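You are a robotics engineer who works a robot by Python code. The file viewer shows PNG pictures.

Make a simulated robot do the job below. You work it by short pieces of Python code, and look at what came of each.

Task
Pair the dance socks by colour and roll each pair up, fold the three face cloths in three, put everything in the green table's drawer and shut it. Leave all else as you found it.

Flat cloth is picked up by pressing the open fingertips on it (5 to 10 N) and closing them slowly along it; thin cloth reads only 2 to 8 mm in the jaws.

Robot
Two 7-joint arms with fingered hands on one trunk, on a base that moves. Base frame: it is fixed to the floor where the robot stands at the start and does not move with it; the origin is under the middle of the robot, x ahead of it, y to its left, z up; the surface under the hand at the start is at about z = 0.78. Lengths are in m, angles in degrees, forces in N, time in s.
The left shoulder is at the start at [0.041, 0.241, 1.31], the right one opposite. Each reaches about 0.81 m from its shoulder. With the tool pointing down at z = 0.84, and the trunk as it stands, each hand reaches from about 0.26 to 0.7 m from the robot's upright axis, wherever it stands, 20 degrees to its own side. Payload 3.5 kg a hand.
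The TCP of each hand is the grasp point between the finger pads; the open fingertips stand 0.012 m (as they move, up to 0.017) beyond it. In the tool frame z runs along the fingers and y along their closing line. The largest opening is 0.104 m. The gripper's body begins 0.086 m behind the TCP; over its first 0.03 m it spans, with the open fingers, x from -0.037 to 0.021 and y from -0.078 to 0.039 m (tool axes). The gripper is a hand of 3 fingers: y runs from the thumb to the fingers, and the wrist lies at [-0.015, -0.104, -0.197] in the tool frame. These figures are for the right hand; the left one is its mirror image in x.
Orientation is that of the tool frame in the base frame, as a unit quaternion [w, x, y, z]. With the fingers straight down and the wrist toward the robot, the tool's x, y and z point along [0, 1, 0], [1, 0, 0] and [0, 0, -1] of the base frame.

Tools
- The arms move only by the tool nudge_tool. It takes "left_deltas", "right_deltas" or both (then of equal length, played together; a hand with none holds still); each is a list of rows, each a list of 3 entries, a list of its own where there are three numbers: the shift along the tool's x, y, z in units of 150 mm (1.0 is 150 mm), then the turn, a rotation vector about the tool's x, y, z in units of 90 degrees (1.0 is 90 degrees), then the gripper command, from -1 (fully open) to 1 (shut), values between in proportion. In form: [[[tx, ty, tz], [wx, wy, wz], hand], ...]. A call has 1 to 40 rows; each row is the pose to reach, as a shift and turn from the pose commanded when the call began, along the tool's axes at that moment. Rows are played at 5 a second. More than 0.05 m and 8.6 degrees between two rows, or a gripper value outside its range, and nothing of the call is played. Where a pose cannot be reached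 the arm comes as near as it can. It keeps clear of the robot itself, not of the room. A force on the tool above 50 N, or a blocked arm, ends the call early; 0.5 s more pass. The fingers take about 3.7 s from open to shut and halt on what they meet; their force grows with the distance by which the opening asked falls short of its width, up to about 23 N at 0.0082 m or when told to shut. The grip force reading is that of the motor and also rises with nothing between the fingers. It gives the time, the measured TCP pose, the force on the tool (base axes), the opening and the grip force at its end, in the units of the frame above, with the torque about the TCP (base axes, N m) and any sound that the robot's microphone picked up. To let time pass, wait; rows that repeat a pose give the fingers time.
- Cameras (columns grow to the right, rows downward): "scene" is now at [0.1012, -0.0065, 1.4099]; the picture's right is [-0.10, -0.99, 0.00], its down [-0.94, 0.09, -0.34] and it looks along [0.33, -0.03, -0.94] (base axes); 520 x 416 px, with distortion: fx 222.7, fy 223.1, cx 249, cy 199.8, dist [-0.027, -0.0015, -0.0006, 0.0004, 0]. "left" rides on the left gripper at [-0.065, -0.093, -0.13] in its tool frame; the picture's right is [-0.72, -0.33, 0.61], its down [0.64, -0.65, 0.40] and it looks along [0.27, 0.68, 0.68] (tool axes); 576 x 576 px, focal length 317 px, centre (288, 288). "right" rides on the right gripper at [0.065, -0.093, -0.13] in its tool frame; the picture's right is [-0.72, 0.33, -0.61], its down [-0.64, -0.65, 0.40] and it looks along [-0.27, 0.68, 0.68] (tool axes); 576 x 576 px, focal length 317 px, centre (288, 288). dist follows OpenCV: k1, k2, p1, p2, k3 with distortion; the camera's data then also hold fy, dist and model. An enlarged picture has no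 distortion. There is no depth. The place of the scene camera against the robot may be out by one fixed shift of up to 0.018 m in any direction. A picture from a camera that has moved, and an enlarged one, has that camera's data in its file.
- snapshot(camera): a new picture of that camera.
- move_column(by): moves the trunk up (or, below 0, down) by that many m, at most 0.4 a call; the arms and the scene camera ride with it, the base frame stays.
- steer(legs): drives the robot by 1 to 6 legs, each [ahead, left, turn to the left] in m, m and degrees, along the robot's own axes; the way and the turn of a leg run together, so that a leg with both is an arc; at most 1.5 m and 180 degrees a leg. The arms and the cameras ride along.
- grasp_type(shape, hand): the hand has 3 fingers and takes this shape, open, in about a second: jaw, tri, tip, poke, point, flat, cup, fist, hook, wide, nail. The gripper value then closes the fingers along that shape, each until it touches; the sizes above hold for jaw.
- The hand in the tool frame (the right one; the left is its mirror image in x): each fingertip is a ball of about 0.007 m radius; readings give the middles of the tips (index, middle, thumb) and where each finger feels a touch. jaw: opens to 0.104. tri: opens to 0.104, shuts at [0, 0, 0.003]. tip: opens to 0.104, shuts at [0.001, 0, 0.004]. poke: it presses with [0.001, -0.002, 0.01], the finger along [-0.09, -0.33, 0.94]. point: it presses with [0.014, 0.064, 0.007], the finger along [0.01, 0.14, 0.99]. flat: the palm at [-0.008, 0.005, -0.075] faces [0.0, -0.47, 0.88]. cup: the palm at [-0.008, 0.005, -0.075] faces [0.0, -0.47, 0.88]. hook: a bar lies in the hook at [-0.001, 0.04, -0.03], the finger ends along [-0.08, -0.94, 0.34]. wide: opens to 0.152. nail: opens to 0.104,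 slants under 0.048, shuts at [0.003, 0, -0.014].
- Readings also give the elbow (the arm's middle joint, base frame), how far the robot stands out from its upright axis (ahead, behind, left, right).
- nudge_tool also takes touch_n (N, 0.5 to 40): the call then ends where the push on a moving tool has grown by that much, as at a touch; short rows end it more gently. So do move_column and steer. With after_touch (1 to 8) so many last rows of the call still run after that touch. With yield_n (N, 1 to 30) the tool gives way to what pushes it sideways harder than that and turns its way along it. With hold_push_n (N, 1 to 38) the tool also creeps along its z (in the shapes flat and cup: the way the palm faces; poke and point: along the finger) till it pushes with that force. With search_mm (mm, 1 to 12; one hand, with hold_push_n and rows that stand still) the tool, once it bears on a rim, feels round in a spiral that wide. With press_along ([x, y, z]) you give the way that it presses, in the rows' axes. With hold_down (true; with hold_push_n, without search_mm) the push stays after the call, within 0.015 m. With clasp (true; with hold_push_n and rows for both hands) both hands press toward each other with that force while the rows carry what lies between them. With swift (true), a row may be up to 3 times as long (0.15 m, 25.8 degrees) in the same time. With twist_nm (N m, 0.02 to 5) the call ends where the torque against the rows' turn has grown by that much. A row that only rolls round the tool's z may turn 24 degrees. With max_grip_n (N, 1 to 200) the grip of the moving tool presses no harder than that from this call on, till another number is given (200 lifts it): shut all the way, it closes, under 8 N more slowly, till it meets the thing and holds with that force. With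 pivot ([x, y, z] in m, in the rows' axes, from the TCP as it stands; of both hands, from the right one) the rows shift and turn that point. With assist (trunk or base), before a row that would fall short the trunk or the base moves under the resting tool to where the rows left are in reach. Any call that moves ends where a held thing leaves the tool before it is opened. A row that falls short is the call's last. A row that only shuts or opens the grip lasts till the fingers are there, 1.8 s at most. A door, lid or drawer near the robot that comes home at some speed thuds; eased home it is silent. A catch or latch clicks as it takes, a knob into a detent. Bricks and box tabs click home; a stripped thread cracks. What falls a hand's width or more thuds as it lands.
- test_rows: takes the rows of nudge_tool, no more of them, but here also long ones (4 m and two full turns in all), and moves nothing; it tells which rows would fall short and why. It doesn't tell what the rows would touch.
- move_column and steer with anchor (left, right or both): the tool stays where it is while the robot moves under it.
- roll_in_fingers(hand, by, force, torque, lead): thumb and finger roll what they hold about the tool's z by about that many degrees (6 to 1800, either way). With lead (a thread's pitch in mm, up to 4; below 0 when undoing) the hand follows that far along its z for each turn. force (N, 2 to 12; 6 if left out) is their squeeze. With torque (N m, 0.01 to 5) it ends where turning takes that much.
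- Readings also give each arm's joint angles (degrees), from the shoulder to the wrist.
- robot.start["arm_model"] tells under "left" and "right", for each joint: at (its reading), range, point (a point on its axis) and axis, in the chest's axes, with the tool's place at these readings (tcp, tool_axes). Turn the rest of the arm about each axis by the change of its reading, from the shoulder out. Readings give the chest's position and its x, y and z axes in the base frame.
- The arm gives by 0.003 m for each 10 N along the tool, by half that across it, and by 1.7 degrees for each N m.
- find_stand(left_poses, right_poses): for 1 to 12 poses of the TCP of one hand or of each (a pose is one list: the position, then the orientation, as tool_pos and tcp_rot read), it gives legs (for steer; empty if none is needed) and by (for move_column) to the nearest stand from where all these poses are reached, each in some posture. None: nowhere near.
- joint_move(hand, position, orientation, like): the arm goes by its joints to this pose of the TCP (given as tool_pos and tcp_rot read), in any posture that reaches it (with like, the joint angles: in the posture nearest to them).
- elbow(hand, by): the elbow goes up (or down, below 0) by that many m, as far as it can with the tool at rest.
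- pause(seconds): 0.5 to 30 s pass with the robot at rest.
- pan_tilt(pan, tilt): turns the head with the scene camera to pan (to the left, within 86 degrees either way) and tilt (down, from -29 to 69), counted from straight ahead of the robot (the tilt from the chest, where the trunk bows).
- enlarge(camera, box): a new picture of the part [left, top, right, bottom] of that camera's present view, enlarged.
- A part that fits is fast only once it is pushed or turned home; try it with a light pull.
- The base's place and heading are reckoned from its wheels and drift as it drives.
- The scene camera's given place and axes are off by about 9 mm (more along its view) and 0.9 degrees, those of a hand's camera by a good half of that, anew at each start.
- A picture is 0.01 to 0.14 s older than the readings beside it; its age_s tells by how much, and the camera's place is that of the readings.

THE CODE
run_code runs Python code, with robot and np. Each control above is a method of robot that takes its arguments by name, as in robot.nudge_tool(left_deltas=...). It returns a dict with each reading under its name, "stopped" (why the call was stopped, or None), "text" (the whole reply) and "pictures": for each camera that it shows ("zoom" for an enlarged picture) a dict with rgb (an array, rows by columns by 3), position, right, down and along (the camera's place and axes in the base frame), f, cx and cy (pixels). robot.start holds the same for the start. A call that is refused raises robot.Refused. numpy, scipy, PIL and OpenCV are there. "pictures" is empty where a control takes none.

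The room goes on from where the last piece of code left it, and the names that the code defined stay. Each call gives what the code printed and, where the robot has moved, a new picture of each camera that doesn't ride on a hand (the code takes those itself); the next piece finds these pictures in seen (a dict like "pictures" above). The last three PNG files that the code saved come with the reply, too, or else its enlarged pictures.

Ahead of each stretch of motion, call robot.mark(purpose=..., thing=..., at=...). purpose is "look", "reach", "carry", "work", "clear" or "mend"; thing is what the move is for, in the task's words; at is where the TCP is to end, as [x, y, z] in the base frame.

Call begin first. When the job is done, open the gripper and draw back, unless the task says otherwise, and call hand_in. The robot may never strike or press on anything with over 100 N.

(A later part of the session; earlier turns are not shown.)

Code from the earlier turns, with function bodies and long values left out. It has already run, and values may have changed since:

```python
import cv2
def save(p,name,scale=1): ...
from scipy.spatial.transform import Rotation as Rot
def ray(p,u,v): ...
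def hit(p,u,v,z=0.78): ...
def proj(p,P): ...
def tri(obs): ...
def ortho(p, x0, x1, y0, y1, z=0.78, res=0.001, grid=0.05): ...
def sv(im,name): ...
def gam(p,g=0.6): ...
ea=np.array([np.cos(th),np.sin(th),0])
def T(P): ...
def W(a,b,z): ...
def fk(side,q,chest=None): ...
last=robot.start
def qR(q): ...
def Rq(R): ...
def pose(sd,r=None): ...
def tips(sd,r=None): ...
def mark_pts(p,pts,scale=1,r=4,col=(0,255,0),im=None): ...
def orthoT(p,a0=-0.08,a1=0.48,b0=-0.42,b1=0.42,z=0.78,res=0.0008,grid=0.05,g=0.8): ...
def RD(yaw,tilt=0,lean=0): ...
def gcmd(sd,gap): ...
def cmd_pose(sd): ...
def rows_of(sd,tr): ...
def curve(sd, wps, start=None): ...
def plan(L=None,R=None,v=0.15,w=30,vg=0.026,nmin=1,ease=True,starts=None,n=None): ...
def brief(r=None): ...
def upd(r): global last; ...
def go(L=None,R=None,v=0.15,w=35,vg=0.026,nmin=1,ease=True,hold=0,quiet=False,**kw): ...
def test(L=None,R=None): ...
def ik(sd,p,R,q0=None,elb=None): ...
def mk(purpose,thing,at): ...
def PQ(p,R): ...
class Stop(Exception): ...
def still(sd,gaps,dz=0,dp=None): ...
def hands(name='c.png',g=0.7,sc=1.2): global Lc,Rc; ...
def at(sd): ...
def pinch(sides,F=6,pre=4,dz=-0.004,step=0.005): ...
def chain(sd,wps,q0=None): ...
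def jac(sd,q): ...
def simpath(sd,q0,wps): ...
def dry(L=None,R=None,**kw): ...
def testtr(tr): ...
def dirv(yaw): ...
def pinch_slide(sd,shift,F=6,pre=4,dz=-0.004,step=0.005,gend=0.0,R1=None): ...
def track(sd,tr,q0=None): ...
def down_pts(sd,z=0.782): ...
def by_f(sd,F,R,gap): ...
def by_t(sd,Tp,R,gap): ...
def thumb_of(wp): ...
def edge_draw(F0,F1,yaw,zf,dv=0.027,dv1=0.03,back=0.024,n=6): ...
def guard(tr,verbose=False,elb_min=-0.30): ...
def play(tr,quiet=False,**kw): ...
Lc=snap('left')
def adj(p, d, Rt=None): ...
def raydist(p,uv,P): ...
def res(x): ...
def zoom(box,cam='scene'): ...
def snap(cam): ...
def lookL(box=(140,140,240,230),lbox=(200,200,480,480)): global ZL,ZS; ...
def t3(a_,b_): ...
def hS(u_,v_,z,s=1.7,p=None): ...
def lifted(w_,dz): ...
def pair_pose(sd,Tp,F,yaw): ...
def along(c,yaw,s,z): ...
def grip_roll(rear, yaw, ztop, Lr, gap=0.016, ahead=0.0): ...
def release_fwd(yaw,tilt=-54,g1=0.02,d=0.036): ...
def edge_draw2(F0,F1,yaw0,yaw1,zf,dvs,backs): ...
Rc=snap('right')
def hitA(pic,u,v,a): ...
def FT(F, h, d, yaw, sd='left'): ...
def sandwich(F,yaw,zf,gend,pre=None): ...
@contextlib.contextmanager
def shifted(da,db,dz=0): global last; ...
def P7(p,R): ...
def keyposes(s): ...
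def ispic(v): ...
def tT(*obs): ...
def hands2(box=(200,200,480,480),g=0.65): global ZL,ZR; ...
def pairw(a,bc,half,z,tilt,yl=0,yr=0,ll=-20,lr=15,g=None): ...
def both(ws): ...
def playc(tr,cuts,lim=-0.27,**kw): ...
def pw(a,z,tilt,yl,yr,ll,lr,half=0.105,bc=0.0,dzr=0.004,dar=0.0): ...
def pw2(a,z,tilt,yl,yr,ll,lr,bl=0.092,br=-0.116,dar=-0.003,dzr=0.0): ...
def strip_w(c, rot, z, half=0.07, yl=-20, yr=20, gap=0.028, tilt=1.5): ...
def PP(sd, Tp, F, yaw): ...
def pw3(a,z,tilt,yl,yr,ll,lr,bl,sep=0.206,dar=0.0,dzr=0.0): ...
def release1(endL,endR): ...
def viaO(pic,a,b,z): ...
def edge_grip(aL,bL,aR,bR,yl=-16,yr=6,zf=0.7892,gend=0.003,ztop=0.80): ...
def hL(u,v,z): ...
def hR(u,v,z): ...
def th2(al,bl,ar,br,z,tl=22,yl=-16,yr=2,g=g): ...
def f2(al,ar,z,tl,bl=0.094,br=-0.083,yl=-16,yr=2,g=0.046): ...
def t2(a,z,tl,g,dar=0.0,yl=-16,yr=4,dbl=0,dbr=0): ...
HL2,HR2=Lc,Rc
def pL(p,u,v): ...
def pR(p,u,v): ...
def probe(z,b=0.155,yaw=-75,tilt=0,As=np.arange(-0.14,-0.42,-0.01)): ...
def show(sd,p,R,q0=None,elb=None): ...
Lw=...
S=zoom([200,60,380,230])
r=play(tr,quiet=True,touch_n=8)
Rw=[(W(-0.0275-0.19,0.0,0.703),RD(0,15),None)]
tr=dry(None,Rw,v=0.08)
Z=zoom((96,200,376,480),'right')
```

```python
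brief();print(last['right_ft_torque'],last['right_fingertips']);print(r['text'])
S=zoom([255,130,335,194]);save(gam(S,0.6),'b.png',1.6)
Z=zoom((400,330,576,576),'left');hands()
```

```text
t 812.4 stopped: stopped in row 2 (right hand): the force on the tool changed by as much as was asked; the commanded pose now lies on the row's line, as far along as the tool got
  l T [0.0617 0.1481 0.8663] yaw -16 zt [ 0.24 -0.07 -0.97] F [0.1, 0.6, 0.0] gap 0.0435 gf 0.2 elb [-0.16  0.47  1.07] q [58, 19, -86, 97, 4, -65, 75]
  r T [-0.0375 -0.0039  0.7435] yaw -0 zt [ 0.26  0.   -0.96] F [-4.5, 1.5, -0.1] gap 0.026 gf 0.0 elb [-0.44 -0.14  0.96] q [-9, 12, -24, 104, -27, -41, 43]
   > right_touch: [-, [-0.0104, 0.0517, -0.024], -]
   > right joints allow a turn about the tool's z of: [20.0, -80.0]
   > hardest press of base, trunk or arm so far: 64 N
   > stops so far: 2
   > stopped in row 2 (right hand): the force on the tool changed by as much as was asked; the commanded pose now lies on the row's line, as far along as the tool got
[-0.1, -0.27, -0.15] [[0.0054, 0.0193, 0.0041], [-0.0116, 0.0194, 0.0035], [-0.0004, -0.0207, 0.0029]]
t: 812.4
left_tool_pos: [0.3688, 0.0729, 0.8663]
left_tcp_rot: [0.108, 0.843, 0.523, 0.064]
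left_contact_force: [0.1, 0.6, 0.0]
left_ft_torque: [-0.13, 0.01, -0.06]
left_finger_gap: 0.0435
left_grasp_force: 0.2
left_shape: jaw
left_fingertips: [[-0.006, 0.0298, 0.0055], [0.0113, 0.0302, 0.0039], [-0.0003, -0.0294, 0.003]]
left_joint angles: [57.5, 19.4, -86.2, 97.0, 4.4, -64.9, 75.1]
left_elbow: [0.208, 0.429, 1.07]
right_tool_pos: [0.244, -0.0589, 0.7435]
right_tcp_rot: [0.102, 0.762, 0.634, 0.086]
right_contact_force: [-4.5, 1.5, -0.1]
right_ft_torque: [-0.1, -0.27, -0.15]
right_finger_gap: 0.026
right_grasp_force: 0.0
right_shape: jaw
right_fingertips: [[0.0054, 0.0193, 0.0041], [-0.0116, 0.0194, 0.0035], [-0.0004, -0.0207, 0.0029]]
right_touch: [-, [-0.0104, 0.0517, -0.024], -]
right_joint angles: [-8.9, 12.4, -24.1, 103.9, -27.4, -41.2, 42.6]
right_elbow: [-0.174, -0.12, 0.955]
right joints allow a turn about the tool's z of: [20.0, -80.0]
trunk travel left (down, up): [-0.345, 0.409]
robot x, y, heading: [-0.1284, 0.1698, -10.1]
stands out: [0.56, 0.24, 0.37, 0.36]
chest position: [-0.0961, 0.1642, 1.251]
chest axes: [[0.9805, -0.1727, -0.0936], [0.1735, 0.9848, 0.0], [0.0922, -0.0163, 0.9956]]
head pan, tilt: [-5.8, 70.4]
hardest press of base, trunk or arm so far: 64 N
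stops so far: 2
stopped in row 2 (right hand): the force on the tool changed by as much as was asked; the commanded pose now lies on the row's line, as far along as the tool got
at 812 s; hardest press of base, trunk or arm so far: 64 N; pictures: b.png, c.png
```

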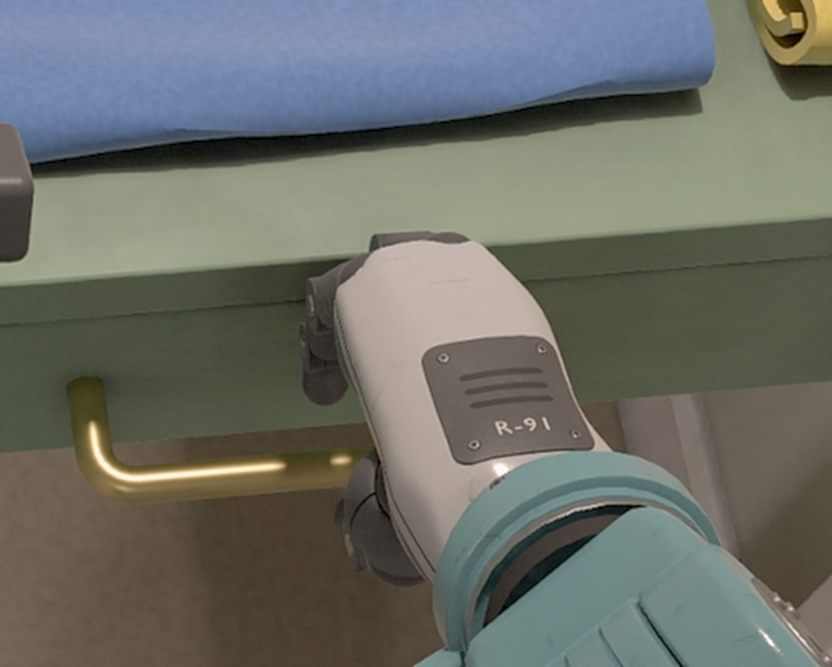

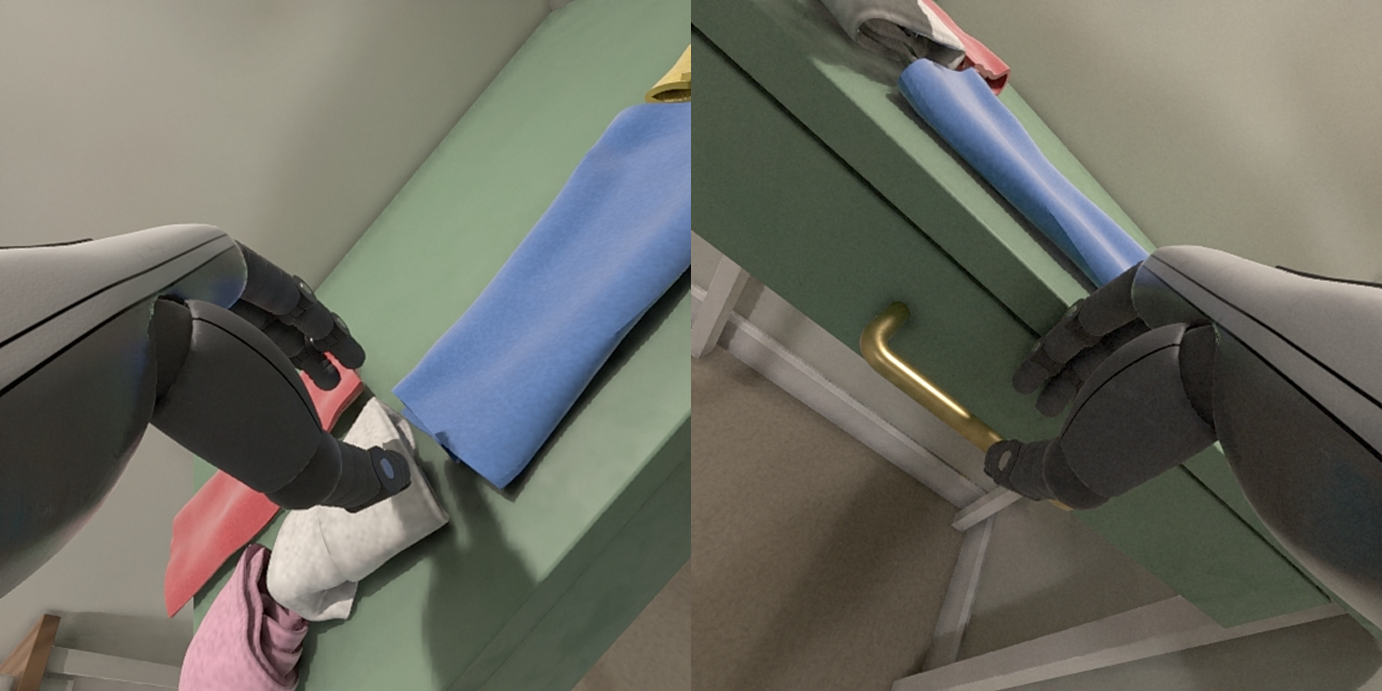

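```python
Rw=[(W(-0.046,-0.003,0.736),RD(0,27),0.025),(W(-0.040,-0.001,0.721),RD(0,36),0.024),(W(-0.028,0.0,0.7045),RD(0,36),0.024)]
tr=dry(None,Rw,v=[0.05,0.05,0.04],w=22);testtr(tr)
print([ (x[0].round().astype(int).tolist(),x[1][1].round(3)) for x in track('right',tr['right'])][::2])
n=len(tr['right'])
play({'right':tr['right'][:n-3]},quiet=True)
r=play({'right':tr['right'][n-3:]},touch_n=8)
Z=zoom((96,200,376,480),'right');save(gam(Z,0.6),'a.png',1.2)
```

```text
right n 9 elbow b -0.14..0.03 zmin 0.96 wrist amax -0.20 bmin -0.02 zmin 0.80 cam zmin 0.755 err 0.000 qmin [-18 -23 -23  80 -74 -38  35] qmax [-10  12  16 104 -31  19  58]
every row is in reach
[([-10, 12, -23, 104, -31, -38, 44], np.float64(-0.136)), ([-16, 5, -17, 100, -48, -23, 53], np.float64(-0.105)), ([-18, -19, 8, 91, -74, 9, 55], np.float64(0.011)), ([-14, -23, 15, 84, -62, 18, 38], np.float64(0.025)), ([-12, -23, 16, 80, -60, 19, 35], np.float64(0.025))]
t 815.4 stopped: None
  l T [0.0621 0.1482 0.8661] yaw -16 zt [ 0.24 -0.07 -0.97] F [0.0, 0.6, 0.4] gap 0.0435 gf 0.0 elb [-0.16  0.47  1.07] q [58, 19, -86, 97, 4, -65, 75]
  r T [-0.0268 -0.0008  0.7048] yaw 0 zt [ 0.59  0.   -0.8 ] F [-0.1, 1.4, 0.1] gap 0.0231 gf 0.0 elb [-0.44 -0.12  0.95] q [-9, 10, -27, 80, -104, -27, 116]
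   > right joints allow a turn about the tool's z of: [30.0, -310.0]
   > hardest press of base, trunk or arm so far: 64 N
   > stops so far: 2
at 815 s; hardest press of base, trunk or arm so far: 64 N; pictures: scene, a.png
```

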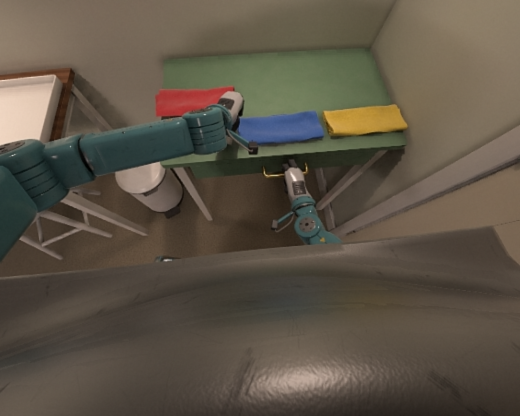

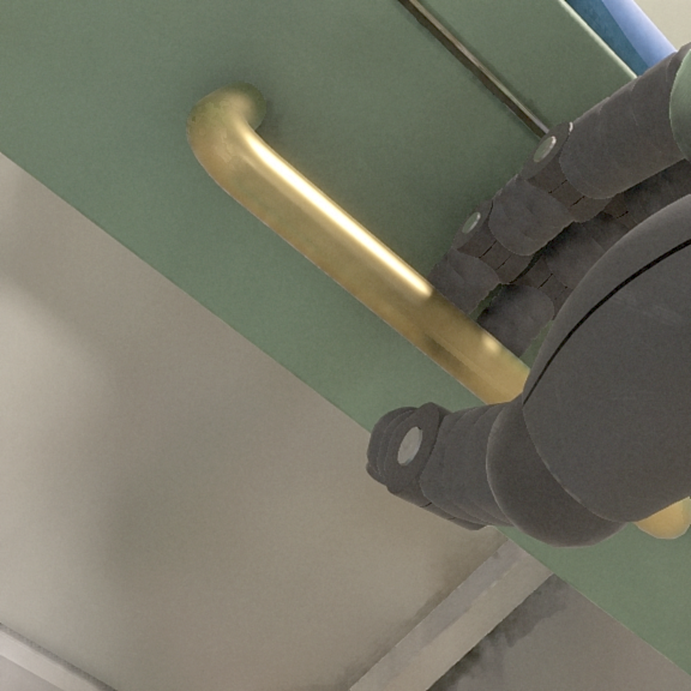

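```python
tr=plan(R=[(W(-0.0268,-0.0005,0.7045),RD(0,36),0.0)]);tr['right']+=[tr['right'][-1]]*2
play(tr)
for d in (0.13,0.19):
    Rw=[(W(-0.0268-d,-0.0005,0.7045),RD(0,36),None)]
    tr=dry(None,Rw,v=0.08);testtr(tr)
    print([ (x[0].round().astype(int).tolist(),x[1].round(2).tolist()) for x in track('right',tr['right'])][::3])
Z=zoom((96,200,376,480),'right');save(gam(Z,0.6),'a.png',1.2)
```

```text
t 817.6 stopped: None
  l T [0.0632 0.1478 0.8659] yaw -16 zt [ 0.24 -0.07 -0.97] F [0.1, 0.7, -0.1] gap 0.0435 gf 0.1 elb [-0.16  0.47  1.07] q [58, 19, -86, 97, 4, -65, 75]
  r T [-0.0248 -0.002   0.7003] yaw 0 zt [ 0.58 -0.   -0.81] F [7.2, -1.6, -4.2] gap 0.0036 gf 23.5 elb [-0.43 -0.14  0.95] q [-6, 12, -31, 80, -97, -30, 114]
   > left_mean force: [-0.26, 0.68, 0.3]
   > right_mean force: [7.24, -0.04, -4.05]
   > right_touch: [[0.0089, 0.0074, -0.0059], [-0.0103, 0.0056, -0.0036], [0.002, -0.0021, -0.0061]]
   > right joints allow a turn about the tool's z of: [30.0, -310.0]
   > hardest press of base, trunk or arm so far: 64 N
   > stops so far: 2
right n 10 elbow b -0.17..-0.14 zmin 0.95 wrist amax -0.23 bmin -0.02 zmin 0.80 cam zmin 0.754 err 0.000 qmin [ -23   13  -37   81 -107  -43  114] qmax [ -8  19 -31  89 -97 -31 122]
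every row is in reach
[([-8, 13, -31, 81, -97, -31, 114], [-0.43, -0.14, 0.95]), ([-14, 15, -33, 85, -101, -35, 116], [-0.46, -0.15, 0.96]), ([-19, 17, -35, 88, -104, -39, 119], [-0.49, -0.16, 0.97]), ([-23, 19, -37, 89, -107, -43, 122], [-0.51, -0.17, 0.98])]
right n 13 elbow b -0.18..-0.14 zmin 0.95 wrist amax -0.23 bmin -0.02 zmin 0.80 cam zmin 0.754 err 0.000 qmin [ -29   13  -41   81 -112  -50  114] qmax [ -8  21 -31  90 -98 -31 127]
right hand would fall short: row 12, 13 (row 12: the arm would meet the robot's body; short by 0.014 m and 0.0 degrees; the last pose is in reach with the trunk moved by -0.05 m; with assist the robot looks for a place from which the rows are in reach)
[([-8, 13, -31, 81, -98, -31, 114], [-0.43, -0.14, 0.95]), ([-15, 15, -33, 86, -101, -35, 117], [-0.47, -0.15, 0.96]), ([-20, 17, -36, 88, -105, -40, 120], [-0.5, -0.16, 0.98]), ([-26, 19, -38, 90, -109, -45, 124], [-0.52, -0.17, 0.99]), ([-29, 21, -41, 90, -112, -50, 127], [-0.54, -0.18, 1.0])]
at 818 s; hardest press of base, trunk or arm so far: 64 N; pictures: scene, a.png
```

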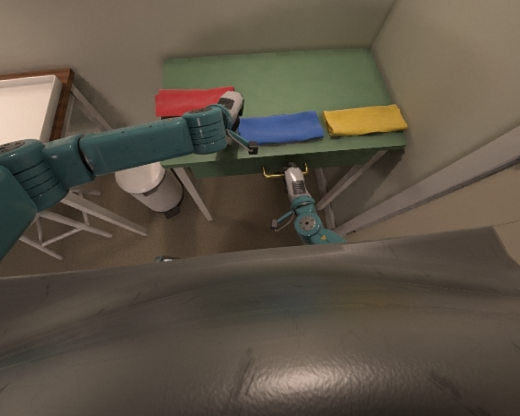

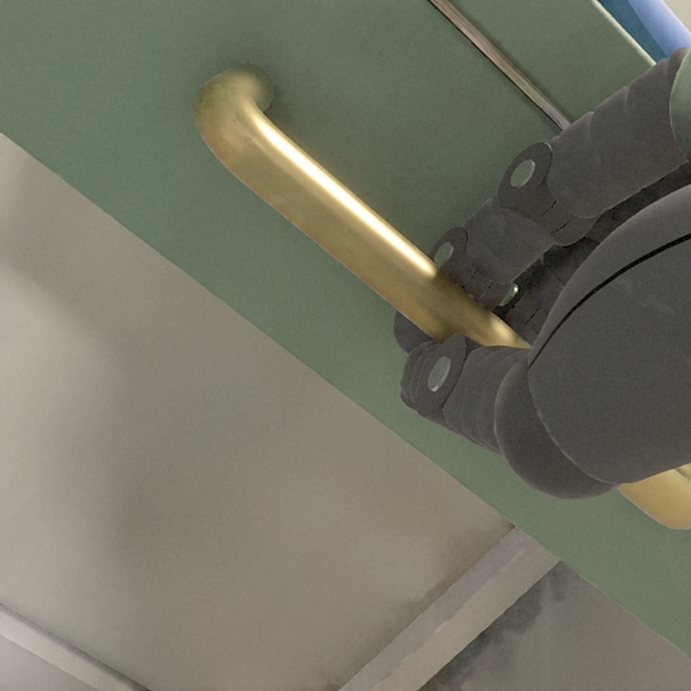

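```python
Rw=[(W(-0.168,-0.001,0.7015),RD(0,36),None)]
tr=dry(None,Rw,v=0.07)
mk('work',"green table's drawer",Rw[-1][0])
play(tr)
S=zoom([160,70,420,260]);save(gam(S,0.7),'b.png',2.0);hands()
```

```text
right n 12 elbow b -0.17..-0.14 zmin 0.95 wrist amax -0.23 bmin -0.02 zmin 0.80 cam zmin 0.752 err 0.000 qmin [ -24   13  -38   81 -109  -44  114] qmax [ -8  19 -31  89 -97 -31 124]
t 820.2 stopped: None
  l T [0.0631 0.148  0.8657] yaw -16 zt [ 0.24 -0.07 -0.97] F [0.2, 0.6, -0.1] gap 0.0435 gf 0.1 elb [-0.16  0.47  1.07] q [58, 19, -86, 97, 4, -65, 75]
  r T [-1.634e-01 -2.000e-04  6.999e-01] yaw -0 zt [ 0.59  0.   -0.81] F [11.3, -0.9, -3.3] gap 0.0027 gf 22.7 elb [-0.51 -0.17  0.98] q [-23, 19, -39, 88, -108, -45, 124]
   > right_touch: [[0.0052, 0.0076, -0.0051], [-0.0106, 0.0066, -0.0036], [0.0006, -0.0017, -0.0043]]
   > right joints allow a turn about the tool's z of: [50.0, -300.0]
   > hardest press of base, trunk or arm so far: 64 N
   > stops so far: 2
at 820 s; hardest press of base, trunk or arm so far: 64 N; pictures: scene, b.png, c.png
```

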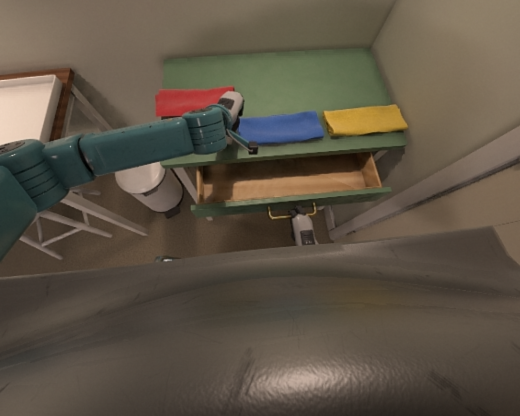

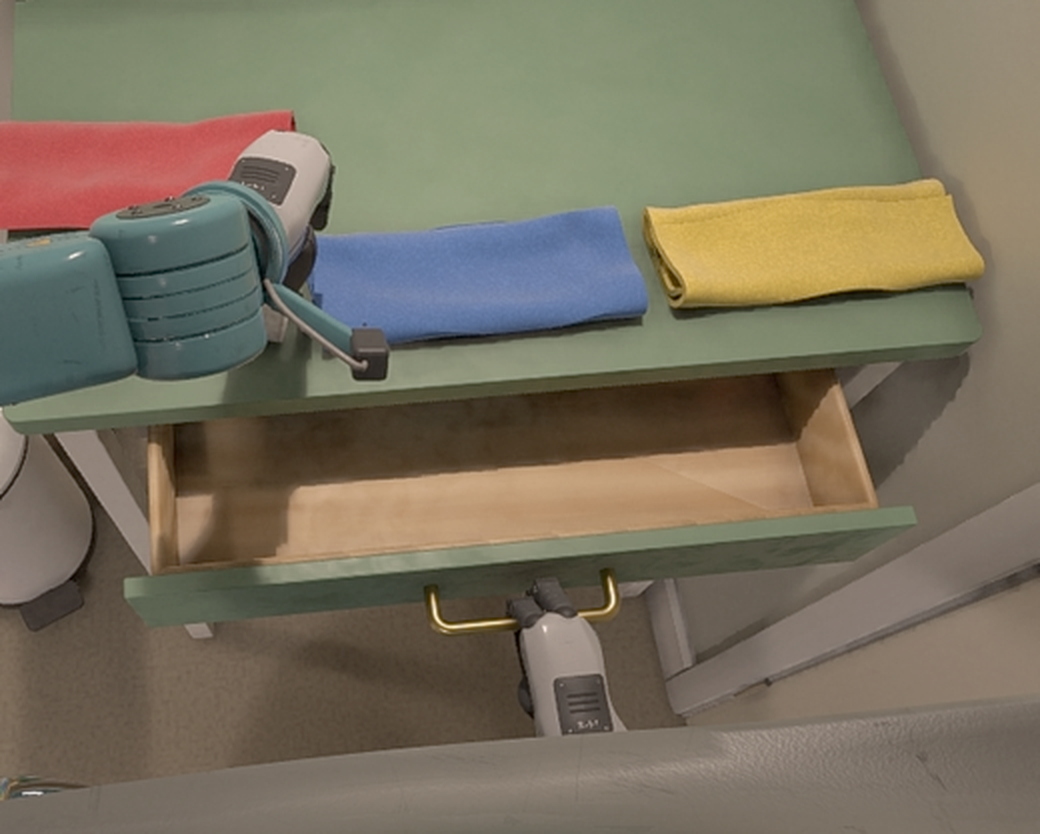

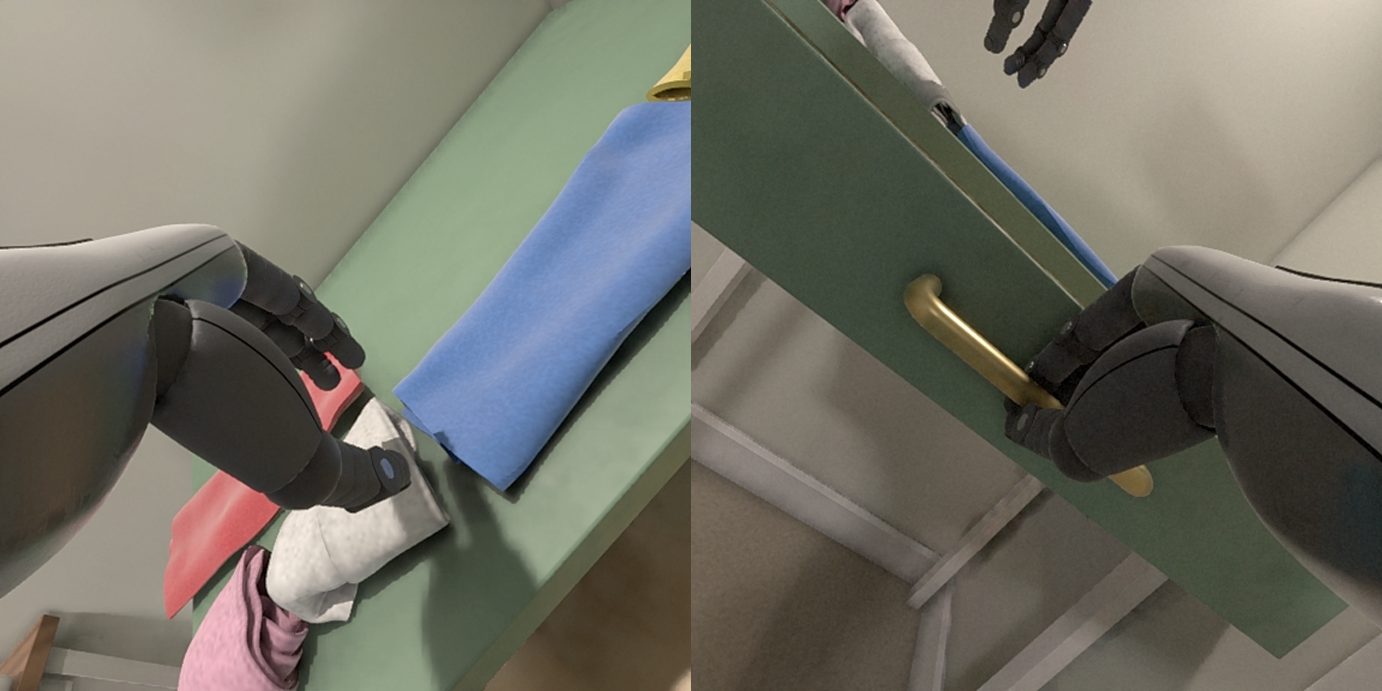

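```python
ZA=zoom([185,150,245,215]);ZB=zoom([340,140,400,205])
sv(np.hstack([cv2.resize(np.asarray(gam(z,0.7)['rgb']),None,fx=1.6,fy=1.6,interpolation=cv2.INTER_CUBIC) for z in (ZA,ZB)]),'b.png')
print(np.asarray(ZA['rgb']).shape, T(np.array(S['position'])))
for z in (0.755,0.745,0.735,0.68,0.67,0.66):
    print(z,'top',hS(163,500,z,2,S),hS(850,440,z,2,S),'floor',hS(178,500,z,2,S),hS(797,445,z,2,S))
print('front panel top',[hS(u,v,0.757,2,S) for u,v in [(124,579),(126,598),(911,506),(916,524)]])
```

```text
(417, 520, 3) [-0.32555467  0.15154285  1.34794028]
0.755 top [-0.0585  0.2679  0.755 ] [-0.0604 -0.2511  0.755 ] floor [-0.0596  0.2569  0.755 ] [-0.0605 -0.2101  0.755 ]
0.745 top [-0.054   0.2699  0.745 ] [-0.0559 -0.2579  0.745 ] floor [-0.0551  0.2586  0.745 ] [-0.0561 -0.2162  0.745 ]
0.735 top [-0.0494  0.2718  0.735 ] [-0.0514 -0.2647  0.735 ] floor [-0.0506  0.2604  0.735 ] [-0.0516 -0.2223  0.735 ]
0.68 top [-0.0247  0.2826  0.68  ] [-0.0268 -0.302   0.68  ] floor [-0.0259  0.2702  0.68  ] [-0.027  -0.2559  0.68  ]
0.67 top [-0.0202  0.2846  0.67  ] [-0.0224 -0.3088  0.67  ] floor [-0.0214  0.272   0.67  ] [-0.0225 -0.262   0.67  ]
0.66 top [-0.0157  0.2866  0.66  ] [-0.0179 -0.3156  0.66  ] floor [-0.0169  0.2737  0.66  ] [-0.0181 -0.2681  0.66  ]
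front panel top [array([-0.118 ,  0.2968,  0.757 ]), array([-0.1323,  0.2955,  0.757 ]), array([-0.1183, -0.2788,  0.757 ]), array([-0.1325, -0.278 ,  0.757 ])]
at 820 s; hardest press of base, trunk or arm so far: 64 N; pictures: b.png
```

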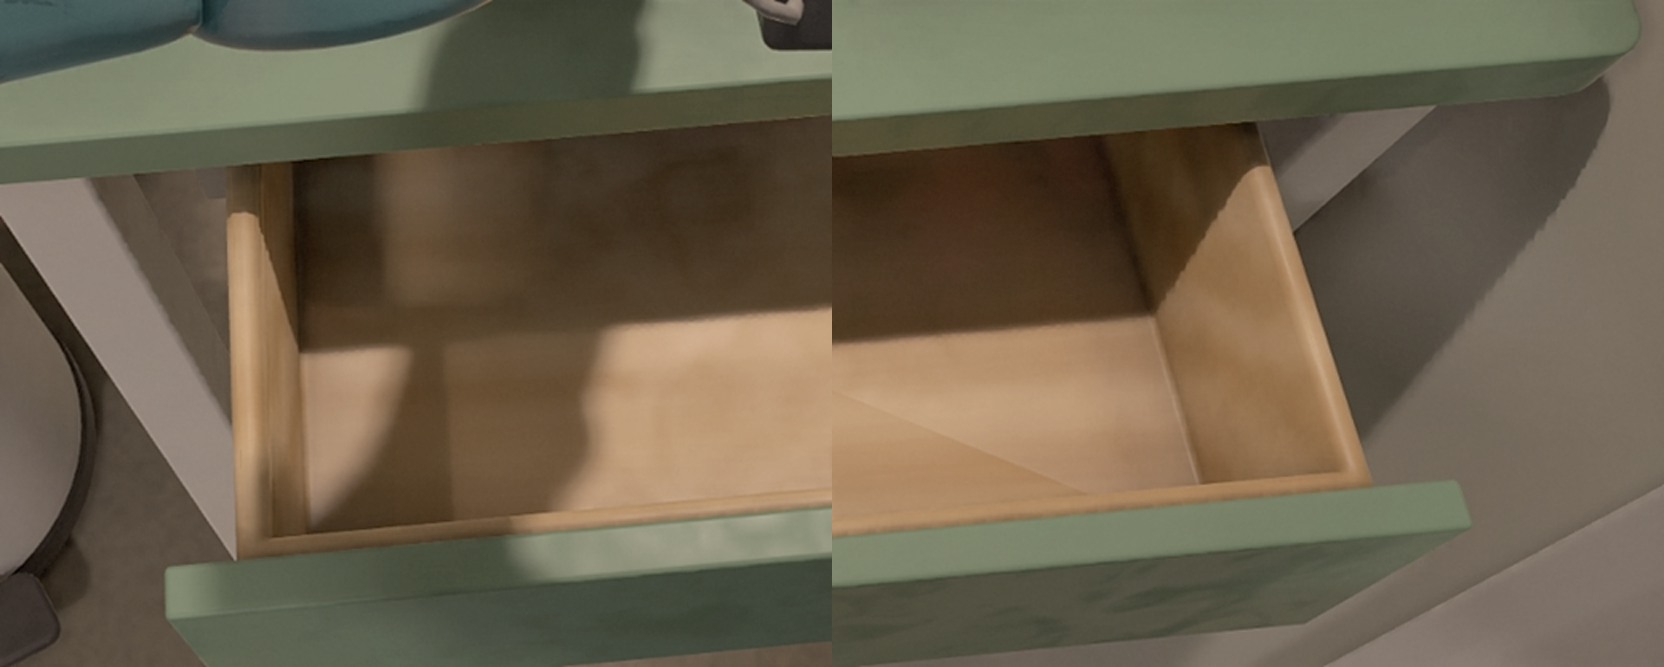

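```python
qL=[58,10,-88,70,0,-55,75];qR=[15,10,-10,85,0,-40,10]
for da in (-0.05,-0.075):
  with shifted(da,0):
    print('da',da)
    for tl in (2,15,25): show('left',W(0.205,0.27,0.805),RD(-12,tl),q0=qL)
    show('left',W(0.09,0.31,0.81),RD(-5,10),q0=qL)
    show('left',W(0.04,0.11,0.80),RD(-16,2),q0=qL)
    for a in (-0.03,-0.125):
        show('left',W(a,0.10,0.69),RD(-16,12),q0=qL);show('right',W(a,-0.09,0.69),RD(4,12),q0=qR)
        show('left',W(a,0.04,0.69),RD(-16,12),q0=qL);show('right',W(a,-0.15,0.69),RD(0,12),q0=qR)
    show('right',W(0.10,-0.22,0.80),RD(-15,2),q0=qR)
    show('right',W(-0.012,0.07,0.788),RD(10,42),q0=qR);show('left',W(-0.012,0.25,0.788),RD(-10,46),q0=qL)
```

```text
da -0.05
l [0.205 0.27  0.805] q [67, -4, -59, 11, 48, -27, 6] err 0.014 2.4 elb [-0.17  0.35  1.12] wr [0.08 0.31 1.  ]
l [0.205 0.27  0.805] q [66, 3, -88, 24, 41, -14, 43] err 0.000 0.0 elb [-0.18  0.39  1.1 ] wr [0.06 0.32 0.97]
l [0.205 0.27  0.805] q [59, 8, -76, 34, -15, -14, 84] err 0.000 0.0 elb [-0.2   0.41  1.07] wr [0.03 0.32 0.94]
l [0.09 0.31 0.81] q [59, 31, -85, 81, 13, -47, 74] err 0.000 0.0 elb [-0.22  0.53  1.09] wr [-0.05  0.34  0.99]
l [0.04 0.11 0.8 ] q [59, 4, -86, 67, 20, -55, 64] err 0.000 0.0 elb [-0.2   0.39  1.07] wr [-0.06  0.16  0.99]
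l [-0.03  0.1   0.69] q [42, 1, -93, 58, -16, -47, 90] err 0.000 0.0 elb [-0.26  0.37  1.01] wr [-0.16  0.15  0.86]
r [-0.03 -0.09  0.69] q [1, 13, -10, 83, 4, -28, 11] err 0.000 0.0 elb [-0.43 -0.15  0.95] wr [-0.17 -0.12  0.86]
l [-0.03  0.04  0.69] q [43, -13, -94, 40, -15, -43, 93] err 0.000 0.0 elb [-0.27  0.3   1.02] wr [-0.16  0.09  0.86]
r [-0.03 -0.15  0.69] q [1, 19, -8, 82, 10, -26, 11] err 0.000 0.0 elb [-0.43 -0.18  0.96] wr [-0.17 -0.17  0.86]
l [-0.125  0.1    0.69 ] q [36, 7, -98, 76, -22, -61, 94] err 0.000 0.0 elb [-0.29  0.4   0.99] wr [-0.26  0.15  0.86]
r [-0.125 -0.09   0.69 ] q [-17, 13, -7, 98, 1, -25, 12] err 0.000 0.0 elb [-0.52 -0.15  0.97] wr [-0.27 -0.12  0.86]
l [-0.125  0.04   0.69 ] q [36, -5, -99, 63, -21, -60, 95] err 0.000 0.0 elb [-0.29  0.34  0.99] wr [-0.26  0.09  0.86]
r [-0.125 -0.15   0.69 ] q [-18, 19, -3, 96, 6, -23, 13] err 0.000 0.0 elb [-0.52 -0.18  0.97] wr [-0.27 -0.17  0.86]
r [ 0.1  -0.22  0.8 ] q [31, 17, -1, 68, 8, -56, 12] err 0.000 0.0 elb [-0.29 -0.17  1.  ] wr [-0.01 -0.21  0.99]
r [-0.012  0.07   0.788] q [-7, -9, -9, 88, -10, 2, -1] err 0.000 0.0 elb [-0.48 -0.03  0.95] wr [-0.22  0.02  0.86]
l [-0.012  0.25   0.788] q [44, 28, -104, 85, -57, -70, 124] err 0.000 0.0 elb [-0.28  0.51  1.03] wr [-0.22  0.3   0.85]
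da -0.075
l [0.205 0.27  0.805] q [68, -4, -64, 11, 50, -24, 8] err 0.031 5.1 elb [-0.2   0.35  1.12] wr [0.05 0.31 1.  ]
l [0.205 0.27  0.805] q [65, -3, -75, 12, 51, -11, 18] err 0.016 1.6 elb [-0.2   0.36  1.1 ] wr [0.04 0.32 0.97]
l [0.205 0.27  0.805] q [60, -3, -49, 12, -25, -2, 67] err 0.010 0.4 elb [-0.21  0.36  1.09] wr [0.02 0.32 0.94]
l [0.09 0.31 0.81] q [61, 28, -85, 73, 16, -43, 71] err 0.000 0.0 elb [-0.24  0.51  1.09] wr [-0.05  0.34  0.99]
l [0.04 0.11 0.8 ] q [60, 1, -84, 58, 23, -51, 60] err 0.000 0.0 elb [-0.22  0.37  1.08] wr [-0.06  0.16  0.99]
l [-0.03  0.1   0.69] q [44, -2, -92, 51, -14, -42, 89] err 0.000 0.0 elb [-0.28  0.36  1.01] wr [-0.16  0.15  0.86]
r [-0.03 -0.09  0.69] q [6, 13, -11, 78, 6, -28, 10] err 0.000 0.0 elb [-0.43 -0.15  0.95] wr [-0.17 -0.12  0.86]
l [-0.03  0.04  0.69] q [44, -18, -94, 28, -14, -35, 93] err 0.000 0.0 elb [-0.29  0.27  1.03] wr [-0.16  0.09  0.86]
r [-0.03 -0.15  0.69] q [6, 19, -9, 77, 11, -26, 10] err 0.000 0.0 elb [-0.43 -0.18  0.96] wr [-0.17 -0.17  0.86]
l [-0.125  0.1    0.69 ] q [38, 6, -96, 73, -21, -58, 93] err 0.000 0.0 elb [-0.31  0.4   0.99] wr [-0.26  0.15  0.86]
r [-0.125 -0.09   0.69 ] q [-12, 13, -8, 95, 1, -27, 12] err 0.000 0.0 elb [-0.53 -0.15  0.96] wr [-0.27 -0.12  0.86]
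l [-0.125  0.04   0.69 ] q [38, -7, -97, 59, -19, -56, 94] err 0.000 0.0 elb [-0.31  0.33  1.  ] wr [-0.26  0.09  0.86]
r [-0.125 -0.15   0.69 ] q [-13, 19, -4, 93, 7, -25, 13] err 0.000 0.0 elb [-0.53 -0.18  0.97] wr [-0.27 -0.17  0.86]
r [ 0.1  -0.22  0.8 ] q [37, 16, -2, 59, 8, -53, 11] err 0.000 0.0 elb [-0.29 -0.17  1.02] wr [-0.01 -0.21  0.99]
r [-0.012  0.07   0.788] q [-2, -9, -9, 84, -10, 1, -1] err 0.000 0.0 elb [-0.48 -0.03  0.95] wr [-0.22  0.02  0.86]
l [-0.012  0.25   0.788] q [45, 27, -103, 81, -56, -66, 126] err 0.000 0.0 elb [-0.29  0.51  1.03] wr [-0.22  0.3   0.85]
at 820 s; hardest press of base, trunk or arm so far: 64 N; pictures: none, as the robot has not moved
```

```python
mk('work',"green table's drawer",W(-0.273,0,0.70))
r=upd(robot.steer(legs=[[-0.08,0,0]],touch_n=14));brief()
if not r.get('stopped'):
    p,R=cmd_pose('right')
    tr=dry(None,[(p-0.027*ea,R,None)],v=0.05);testtr(tr)
    r=play(tr,touch_n=14)
S=zoom([170,40,430,240]);save(gam(S,0.7),'b.png',2.0)
```

```text
t 822.5 stopped: None
Traceback (most recent call last):
  File "code331", line 2, in <module>
    r=upd(robot.steer(legs=[[-0.08,0,0]],touch_n=14));brief()
                                                      ~~~~~^^
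  File "code8", line 61, in brief
    p,R=pose(sd,r);yy=R[:,1];xx=R[:,0]
        ~~~~^^^^^^
  File "code7", line 7, in pose
    return np.array(r[sd+'_tool_pos'],float),qR(r[sd+'_tcp_rot'])
                                             ~~^^^^^^^^^^^^^^^^^^
TypeError: 'list' object is not callable
at 822 s; hardest press of base, trunk or arm so far: 64 N; pictures: scene
```

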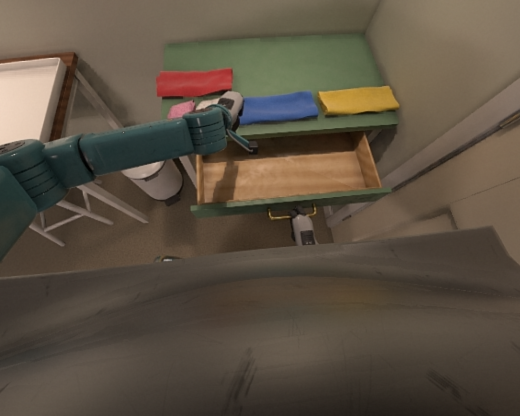

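```python
q0L,q0R=qL,[15,10,-10,85,0,-40,10]
def qR(q): return Rot.from_quat([q[1],q[2],q[3],q[0]]).as_matrix()
brief();print(last['robot x, y, heading'],T(np.array(last['chest position'])))
p,R=cmd_pose('right');print(T(p))
tr=dry(None,[(p-0.025*ea,R,None)],v=0.05);testtr(tr)
```

```text
t 822.5 stopped: None
  l T [-0.0164  0.1478  0.8657] yaw -16 zt [ 0.24 -0.07 -0.97] F [0.6, 0.5, 0.5] gap 0.0435 gf 0.2 elb [-0.24  0.47  1.07] q [58, 19, -86, 97, 4, -65, 75]
  r T [-0.2439 -0.0009  0.7001] yaw -0 zt [ 0.59  0.   -0.81] F [9.2, -1.9, -2.8] gap 0.0021 gf 23.5 elb [-0.59 -0.17  0.98] q [-23, 19, -39, 88, -108, -45, 124]
   > right_touch: [[0.0069, 0.0076, -0.0056], [-0.0101, 0.0067, -0.0041], [0.0012, -0.0019, -0.0048]]
   > hardest press of base, trunk or arm so far: 64 N
   > stops so far: 2
[-0.205, 0.1846, -10.1] [-0.48959451  0.15402634  1.2508    ]
[-0.24602464 -0.00091288  0.70146481]
right n 4 elbow b -0.17..-0.17 zmin 0.99 wrist amax -0.45 bmin -0.02 zmin 0.80 cam zmin 0.752 err 0.000 qmin [ -26   19  -41   89 -110  -48  124] qmax [ -24   20  -39   89 -108  -46  126]
every row is in reach
at 822 s; hardest press of base, trunk or arm so far: 64 N; pictures: scene
```

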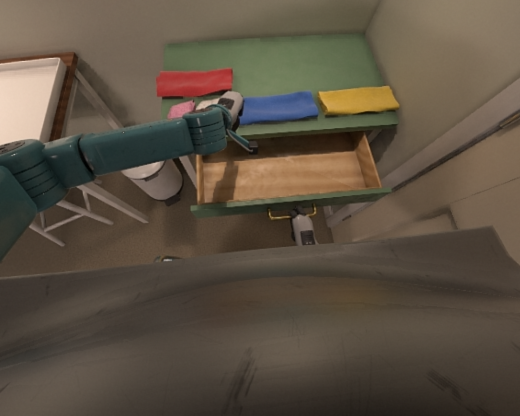

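```python
r=play(tr,touch_n=14)
ah=T(pose('right')[0])[0]
Rw=[(W(ah-0.002,-0.001,0.7035),RD(0,36),0.025),(W(ah-0.012,-0.002,0.722),RD(0,35),0.026),(W(ah-0.014,-0.008,0.765),RD(0,28),0.028),(W(ah+0.005,-0.025,0.815),RD(0,20),0.034),(W(-0.12,-0.06,0.84),RD(2,12),0.048),by_f('right',W(0.06,-0.078,0.835),RD(4,6),0.052)]
Lw=[(None,None,None)]*4+[(W(-0.005,0.135,0.855),RD(-16,10),0.048),by_f('left',W(0.06,0.108,0.835),RD(-16,6),0.052)]
tr=dry(Lw,Rw,v=[0.05,0.05,0.08,0.1,0.14,0.14],w=22);testtr(tr)
print([ (x[0].round().astype(int).tolist(),x[1].round(2).tolist()) for x in track('right',tr['right'])][::3])
S=zoom([170,40,430,240]);save(gam(S,0.7),'b.png',2.0)
```

```text
t 823.9 stopped: None
  l T [-0.0166  0.1481  0.8658] yaw -16 zt [ 0.24 -0.07 -0.97] F [-0.4, 1.2, 0.1] gap 0.0435 gf 0.1 elb [-0.24  0.47  1.07] q [58, 19, -86, 97, 4, -65, 75]
  r T [-0.2644 -0.0007  0.6989] yaw -1 zt [ 0.59 -0.   -0.81] F [11.4, 0.1, -1.0] gap 0.0011 gf 22.5 elb [-0.6  -0.17  0.99] q [-25, 20, -40, 88, -109, -48, 126]
   > right_touch: [[0.0054, 0.0069, -0.0045], [-0.0093, 0.0061, -0.0049], [0.0007, 0.0003, -0.0052]]
   > right joints allow a turn about the tool's z of: [50.0, -290.0]
   > hardest press of base, trunk or arm so far: 64 N
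   > stops so far: 2
left n 24 elbow b 0.40..0.47 zmin 1.07 wrist amax -0.09 bmin 0.16 zmin 1.02 cam zmin 0.955 err 0.000 qmin [ 58   7 -86  72   5 -65  66] qmax [ 62  19 -85  97  19 -57  75]
right n 24 elbow b -0.25..-0.17 zmin 0.99 wrist amax -0.10 bmin -0.10 zmin 0.80 cam zmin 0.751 err 0.000 qmin [ -40   20  -41   88 -109  -61   30] qmax [ 27  36 -27 134  16 -36 126]
every row is in reach
[([-25, 20, -41, 88, -109, -48, 126], [-0.6, -0.17, 0.99]), ([-26, 20, -40, 89, -109, -48, 125], [-0.6, -0.17, 0.99]), ([-29, 21, -39, 94, -107, -46, 121], [-0.61, -0.18, 1.0]), ([-38, 22, -32, 113, -88, -37, 97], [-0.65, -0.18, 1.02]), ([-37, 28, -29, 132, -51, -45, 65], [-0.63, -0.22, 1.03]), ([-19, 35, -28, 133, -24, -56, 52], [-0.55, -0.25, 1.01]), ([1, 36, -28, 122, -2, -61, 44], [-0.46, -0.25, 1.0]), ([19, 33, -30, 105, 12, -60, 35], [-0.38, -0.24, 1.0])]
at 824 s; hardest press of base, trunk or arm so far: 64 N; pictures: scene, b.png
```

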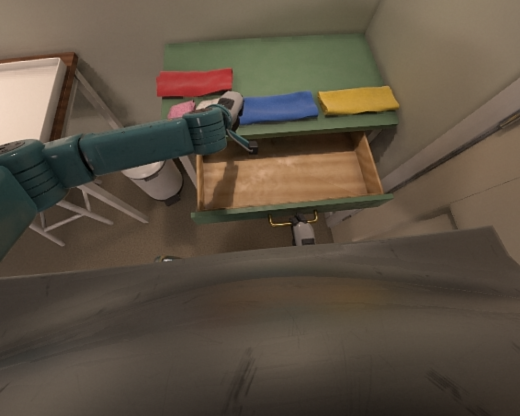

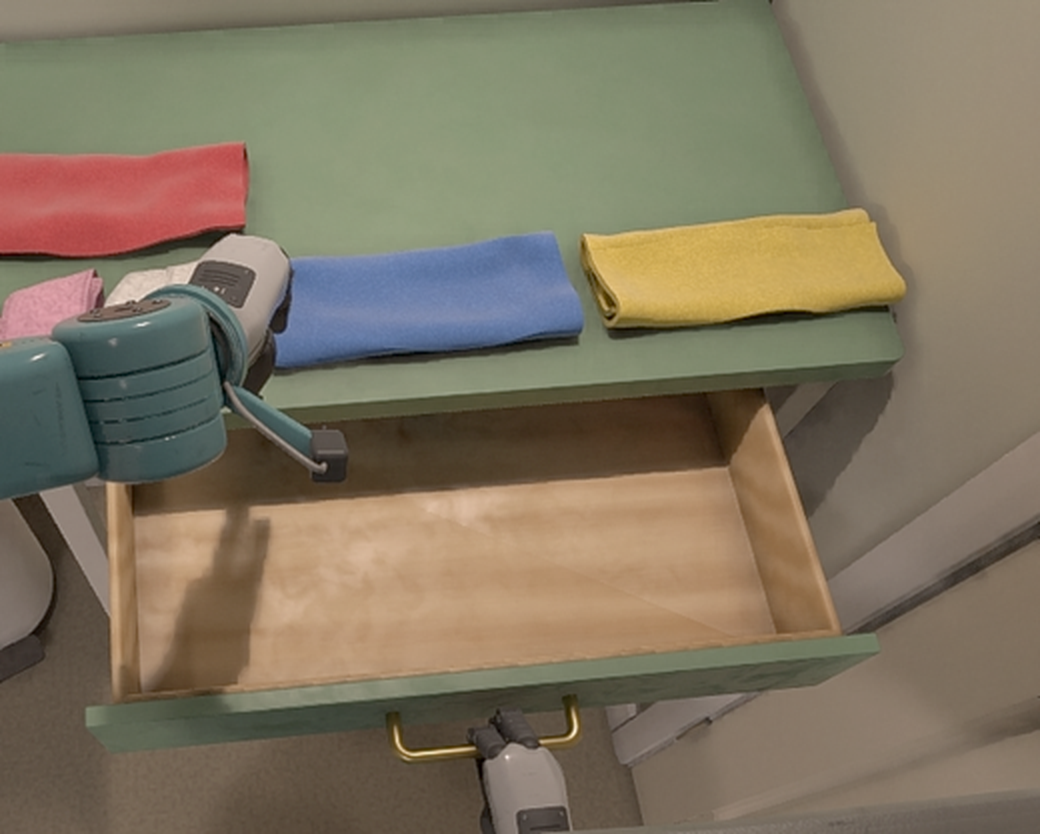

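```python
Rw=[(W(ah-0.002,-0.001,0.7035),RD(0,36),0.025),(W(ah-0.012,-0.002,0.722),RD(0,35),0.026),(W(ah-0.012,-0.004,0.765),RD(0,29),0.028),(W(ah+0.015,-0.012,0.805),RD(-2,23),0.034),(W(-0.12,-0.04,0.825),RD(-3,14),0.046),by_f('right',W(0.055,-0.078,0.835),RD(0,6),0.052)]
tr=dry(Lw,Rw,v=[0.05,0.05,0.08,0.1,0.14,0.14],w=22)
print(len(tr['right']),[ (x[1][1].round(2)) for x in track('right',tr['right'])])
mk('clear',"green table's drawer",W(ah+0.015,-0.012,0.805))
playc({k:v[:13] for k,v in tr.items()},[10],lim=-0.26)
```

```text
left n 24 elbow b 0.40..0.47 zmin 1.07 wrist amax -0.09 bmin 0.16 zmin 1.02 cam zmin 0.955 err 0.000 qmin [ 58   7 -86  72   5 -65  66] qmax [ 62  19 -85  97  19 -57  75]
right n 24 elbow b -0.21..-0.17 zmin 0.97 wrist amax -0.10 bmin -0.09 zmin 0.80 cam zmin 0.751 err 0.000 qmin [ -39   20  -41   88 -109  -63   31] qmax [ 24  27 -27 129  11 -37 126]
24 [np.float64(-0.17), np.float64(-0.17), np.float64(-0.17), np.float64(-0.17), np.float64(-0.17), np.float64(-0.18), np.float64(-0.18), np.float64(-0.18), np.float64(-0.18), np.float64(-0.18), np.float64(-0.18), np.float64(-0.18), np.float64(-0.19), np.float64(-0.19), np.float64(-0.2), np.float64(-0.2), np.float64(-0.21), np.float64(-0.21), np.float64(-0.21), np.float64(-0.21), np.float64(-0.21), np.float64(-0.21), np.float64(-0.21), np.float64(-0.21)]
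elbow -0.186 [-36, 22, -34, 110, -93, -39, 103]
elbow -0.184 [-36, 22, -29, 126, -60, -42, 69]
t 828.8 stopped: None
  l T [-0.0164  0.1479  0.8663] yaw -16 zt [ 0.24 -0.07 -0.97] F [0.3, 0.8, -0.4] gap 0.0435 gf 0.0 elb [-0.24  0.47  1.07] q [58, 19, -86, 97, 4, -65, 75]
  r T [-0.2495 -0.0125  0.8047] yaw -2 zt [ 0.39 -0.02 -0.92] F [0.3, 1.3, -1.3] gap 0.0317 gf 0.0 elb [-0.64 -0.18  1.02] q [-36, 22, -29, 126, -60, -42, 69]
   > left joints allow a turn about the tool's z of: [70.0, -120.0]
   > right joints allow a turn about the tool's z of: [20.0, -280.0]
   > hardest press of base, trunk or arm so far: 64 N
   > stops so far: 2
at 829 s; hardest press of base, trunk or arm so far: 64 N; pictures: scene
```

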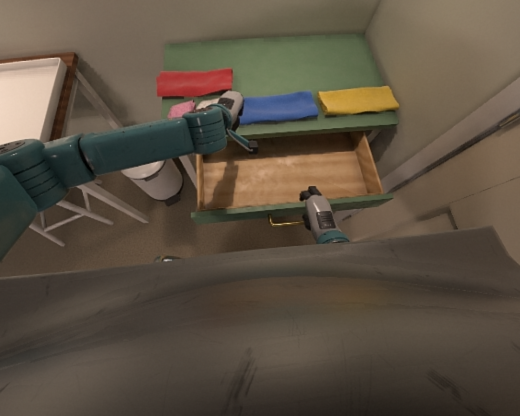

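```python
HR3=snap('right');HS3=zoom([170,40,430,240])
mk('reach','blue face cloth',Rw[-1][0])
playc({k:v[13:] for k,v in tr.items()},[5],lim=-0.26)
S=zoom([170,40,430,240]);hands()
sv(np.hstack([orthoT(HS3,-0.30,0.30,-0.40,0.42,z=0.78,res=0.001),orthoT(HS3,-0.30,0.30,-0.32,0.34,z=0.75,res=0.001)]),'b.png')
sv(np.hstack([orthoT(Lc,-0.03,0.2,-0.16,0.2,z=0.785,res=0.0006),orthoT(Rc,-0.03,0.2,-0.16,0.2,z=0.785,res=0.0006)]),'a.png')
```

```text
elbow -0.205 [-6, 26, -27, 123, -18, -61, 46]
elbow -0.202 [24, 25, -26, 96, 10, -62, 30]
t 831.8 stopped: None
  l T [0.0273 0.1156 0.8353] yaw -16 zt [ 0.1  -0.03 -0.99] F [0.3, 0.3, 1.6] gap 0.05 gf 0.0 elb [-0.22  0.4   1.08] q [61, 7, -84, 72, 18, -56, 65]
  r T [ 0.0218 -0.0748  0.835 ] yaw -0 zt [ 0.1   0.   -0.99] F [-0.5, 0.8, 0.1] gap 0.0506 gf 0.1 elb [-0.36 -0.2   0.99] q [24, 25, -26, 96, 10, -62, 30]
   > left joints allow a turn about the tool's z of: [40.0, -60.0]
   > right joints allow a turn about the tool's z of: [130.0, -120.0]
   > hardest press of base, trunk or arm so far: 64 N
   > stops so far: 2
at 832 s; hardest press of base, trunk or arm so far: 64 N; pictures: scene, c.png, b.png, a.png
```

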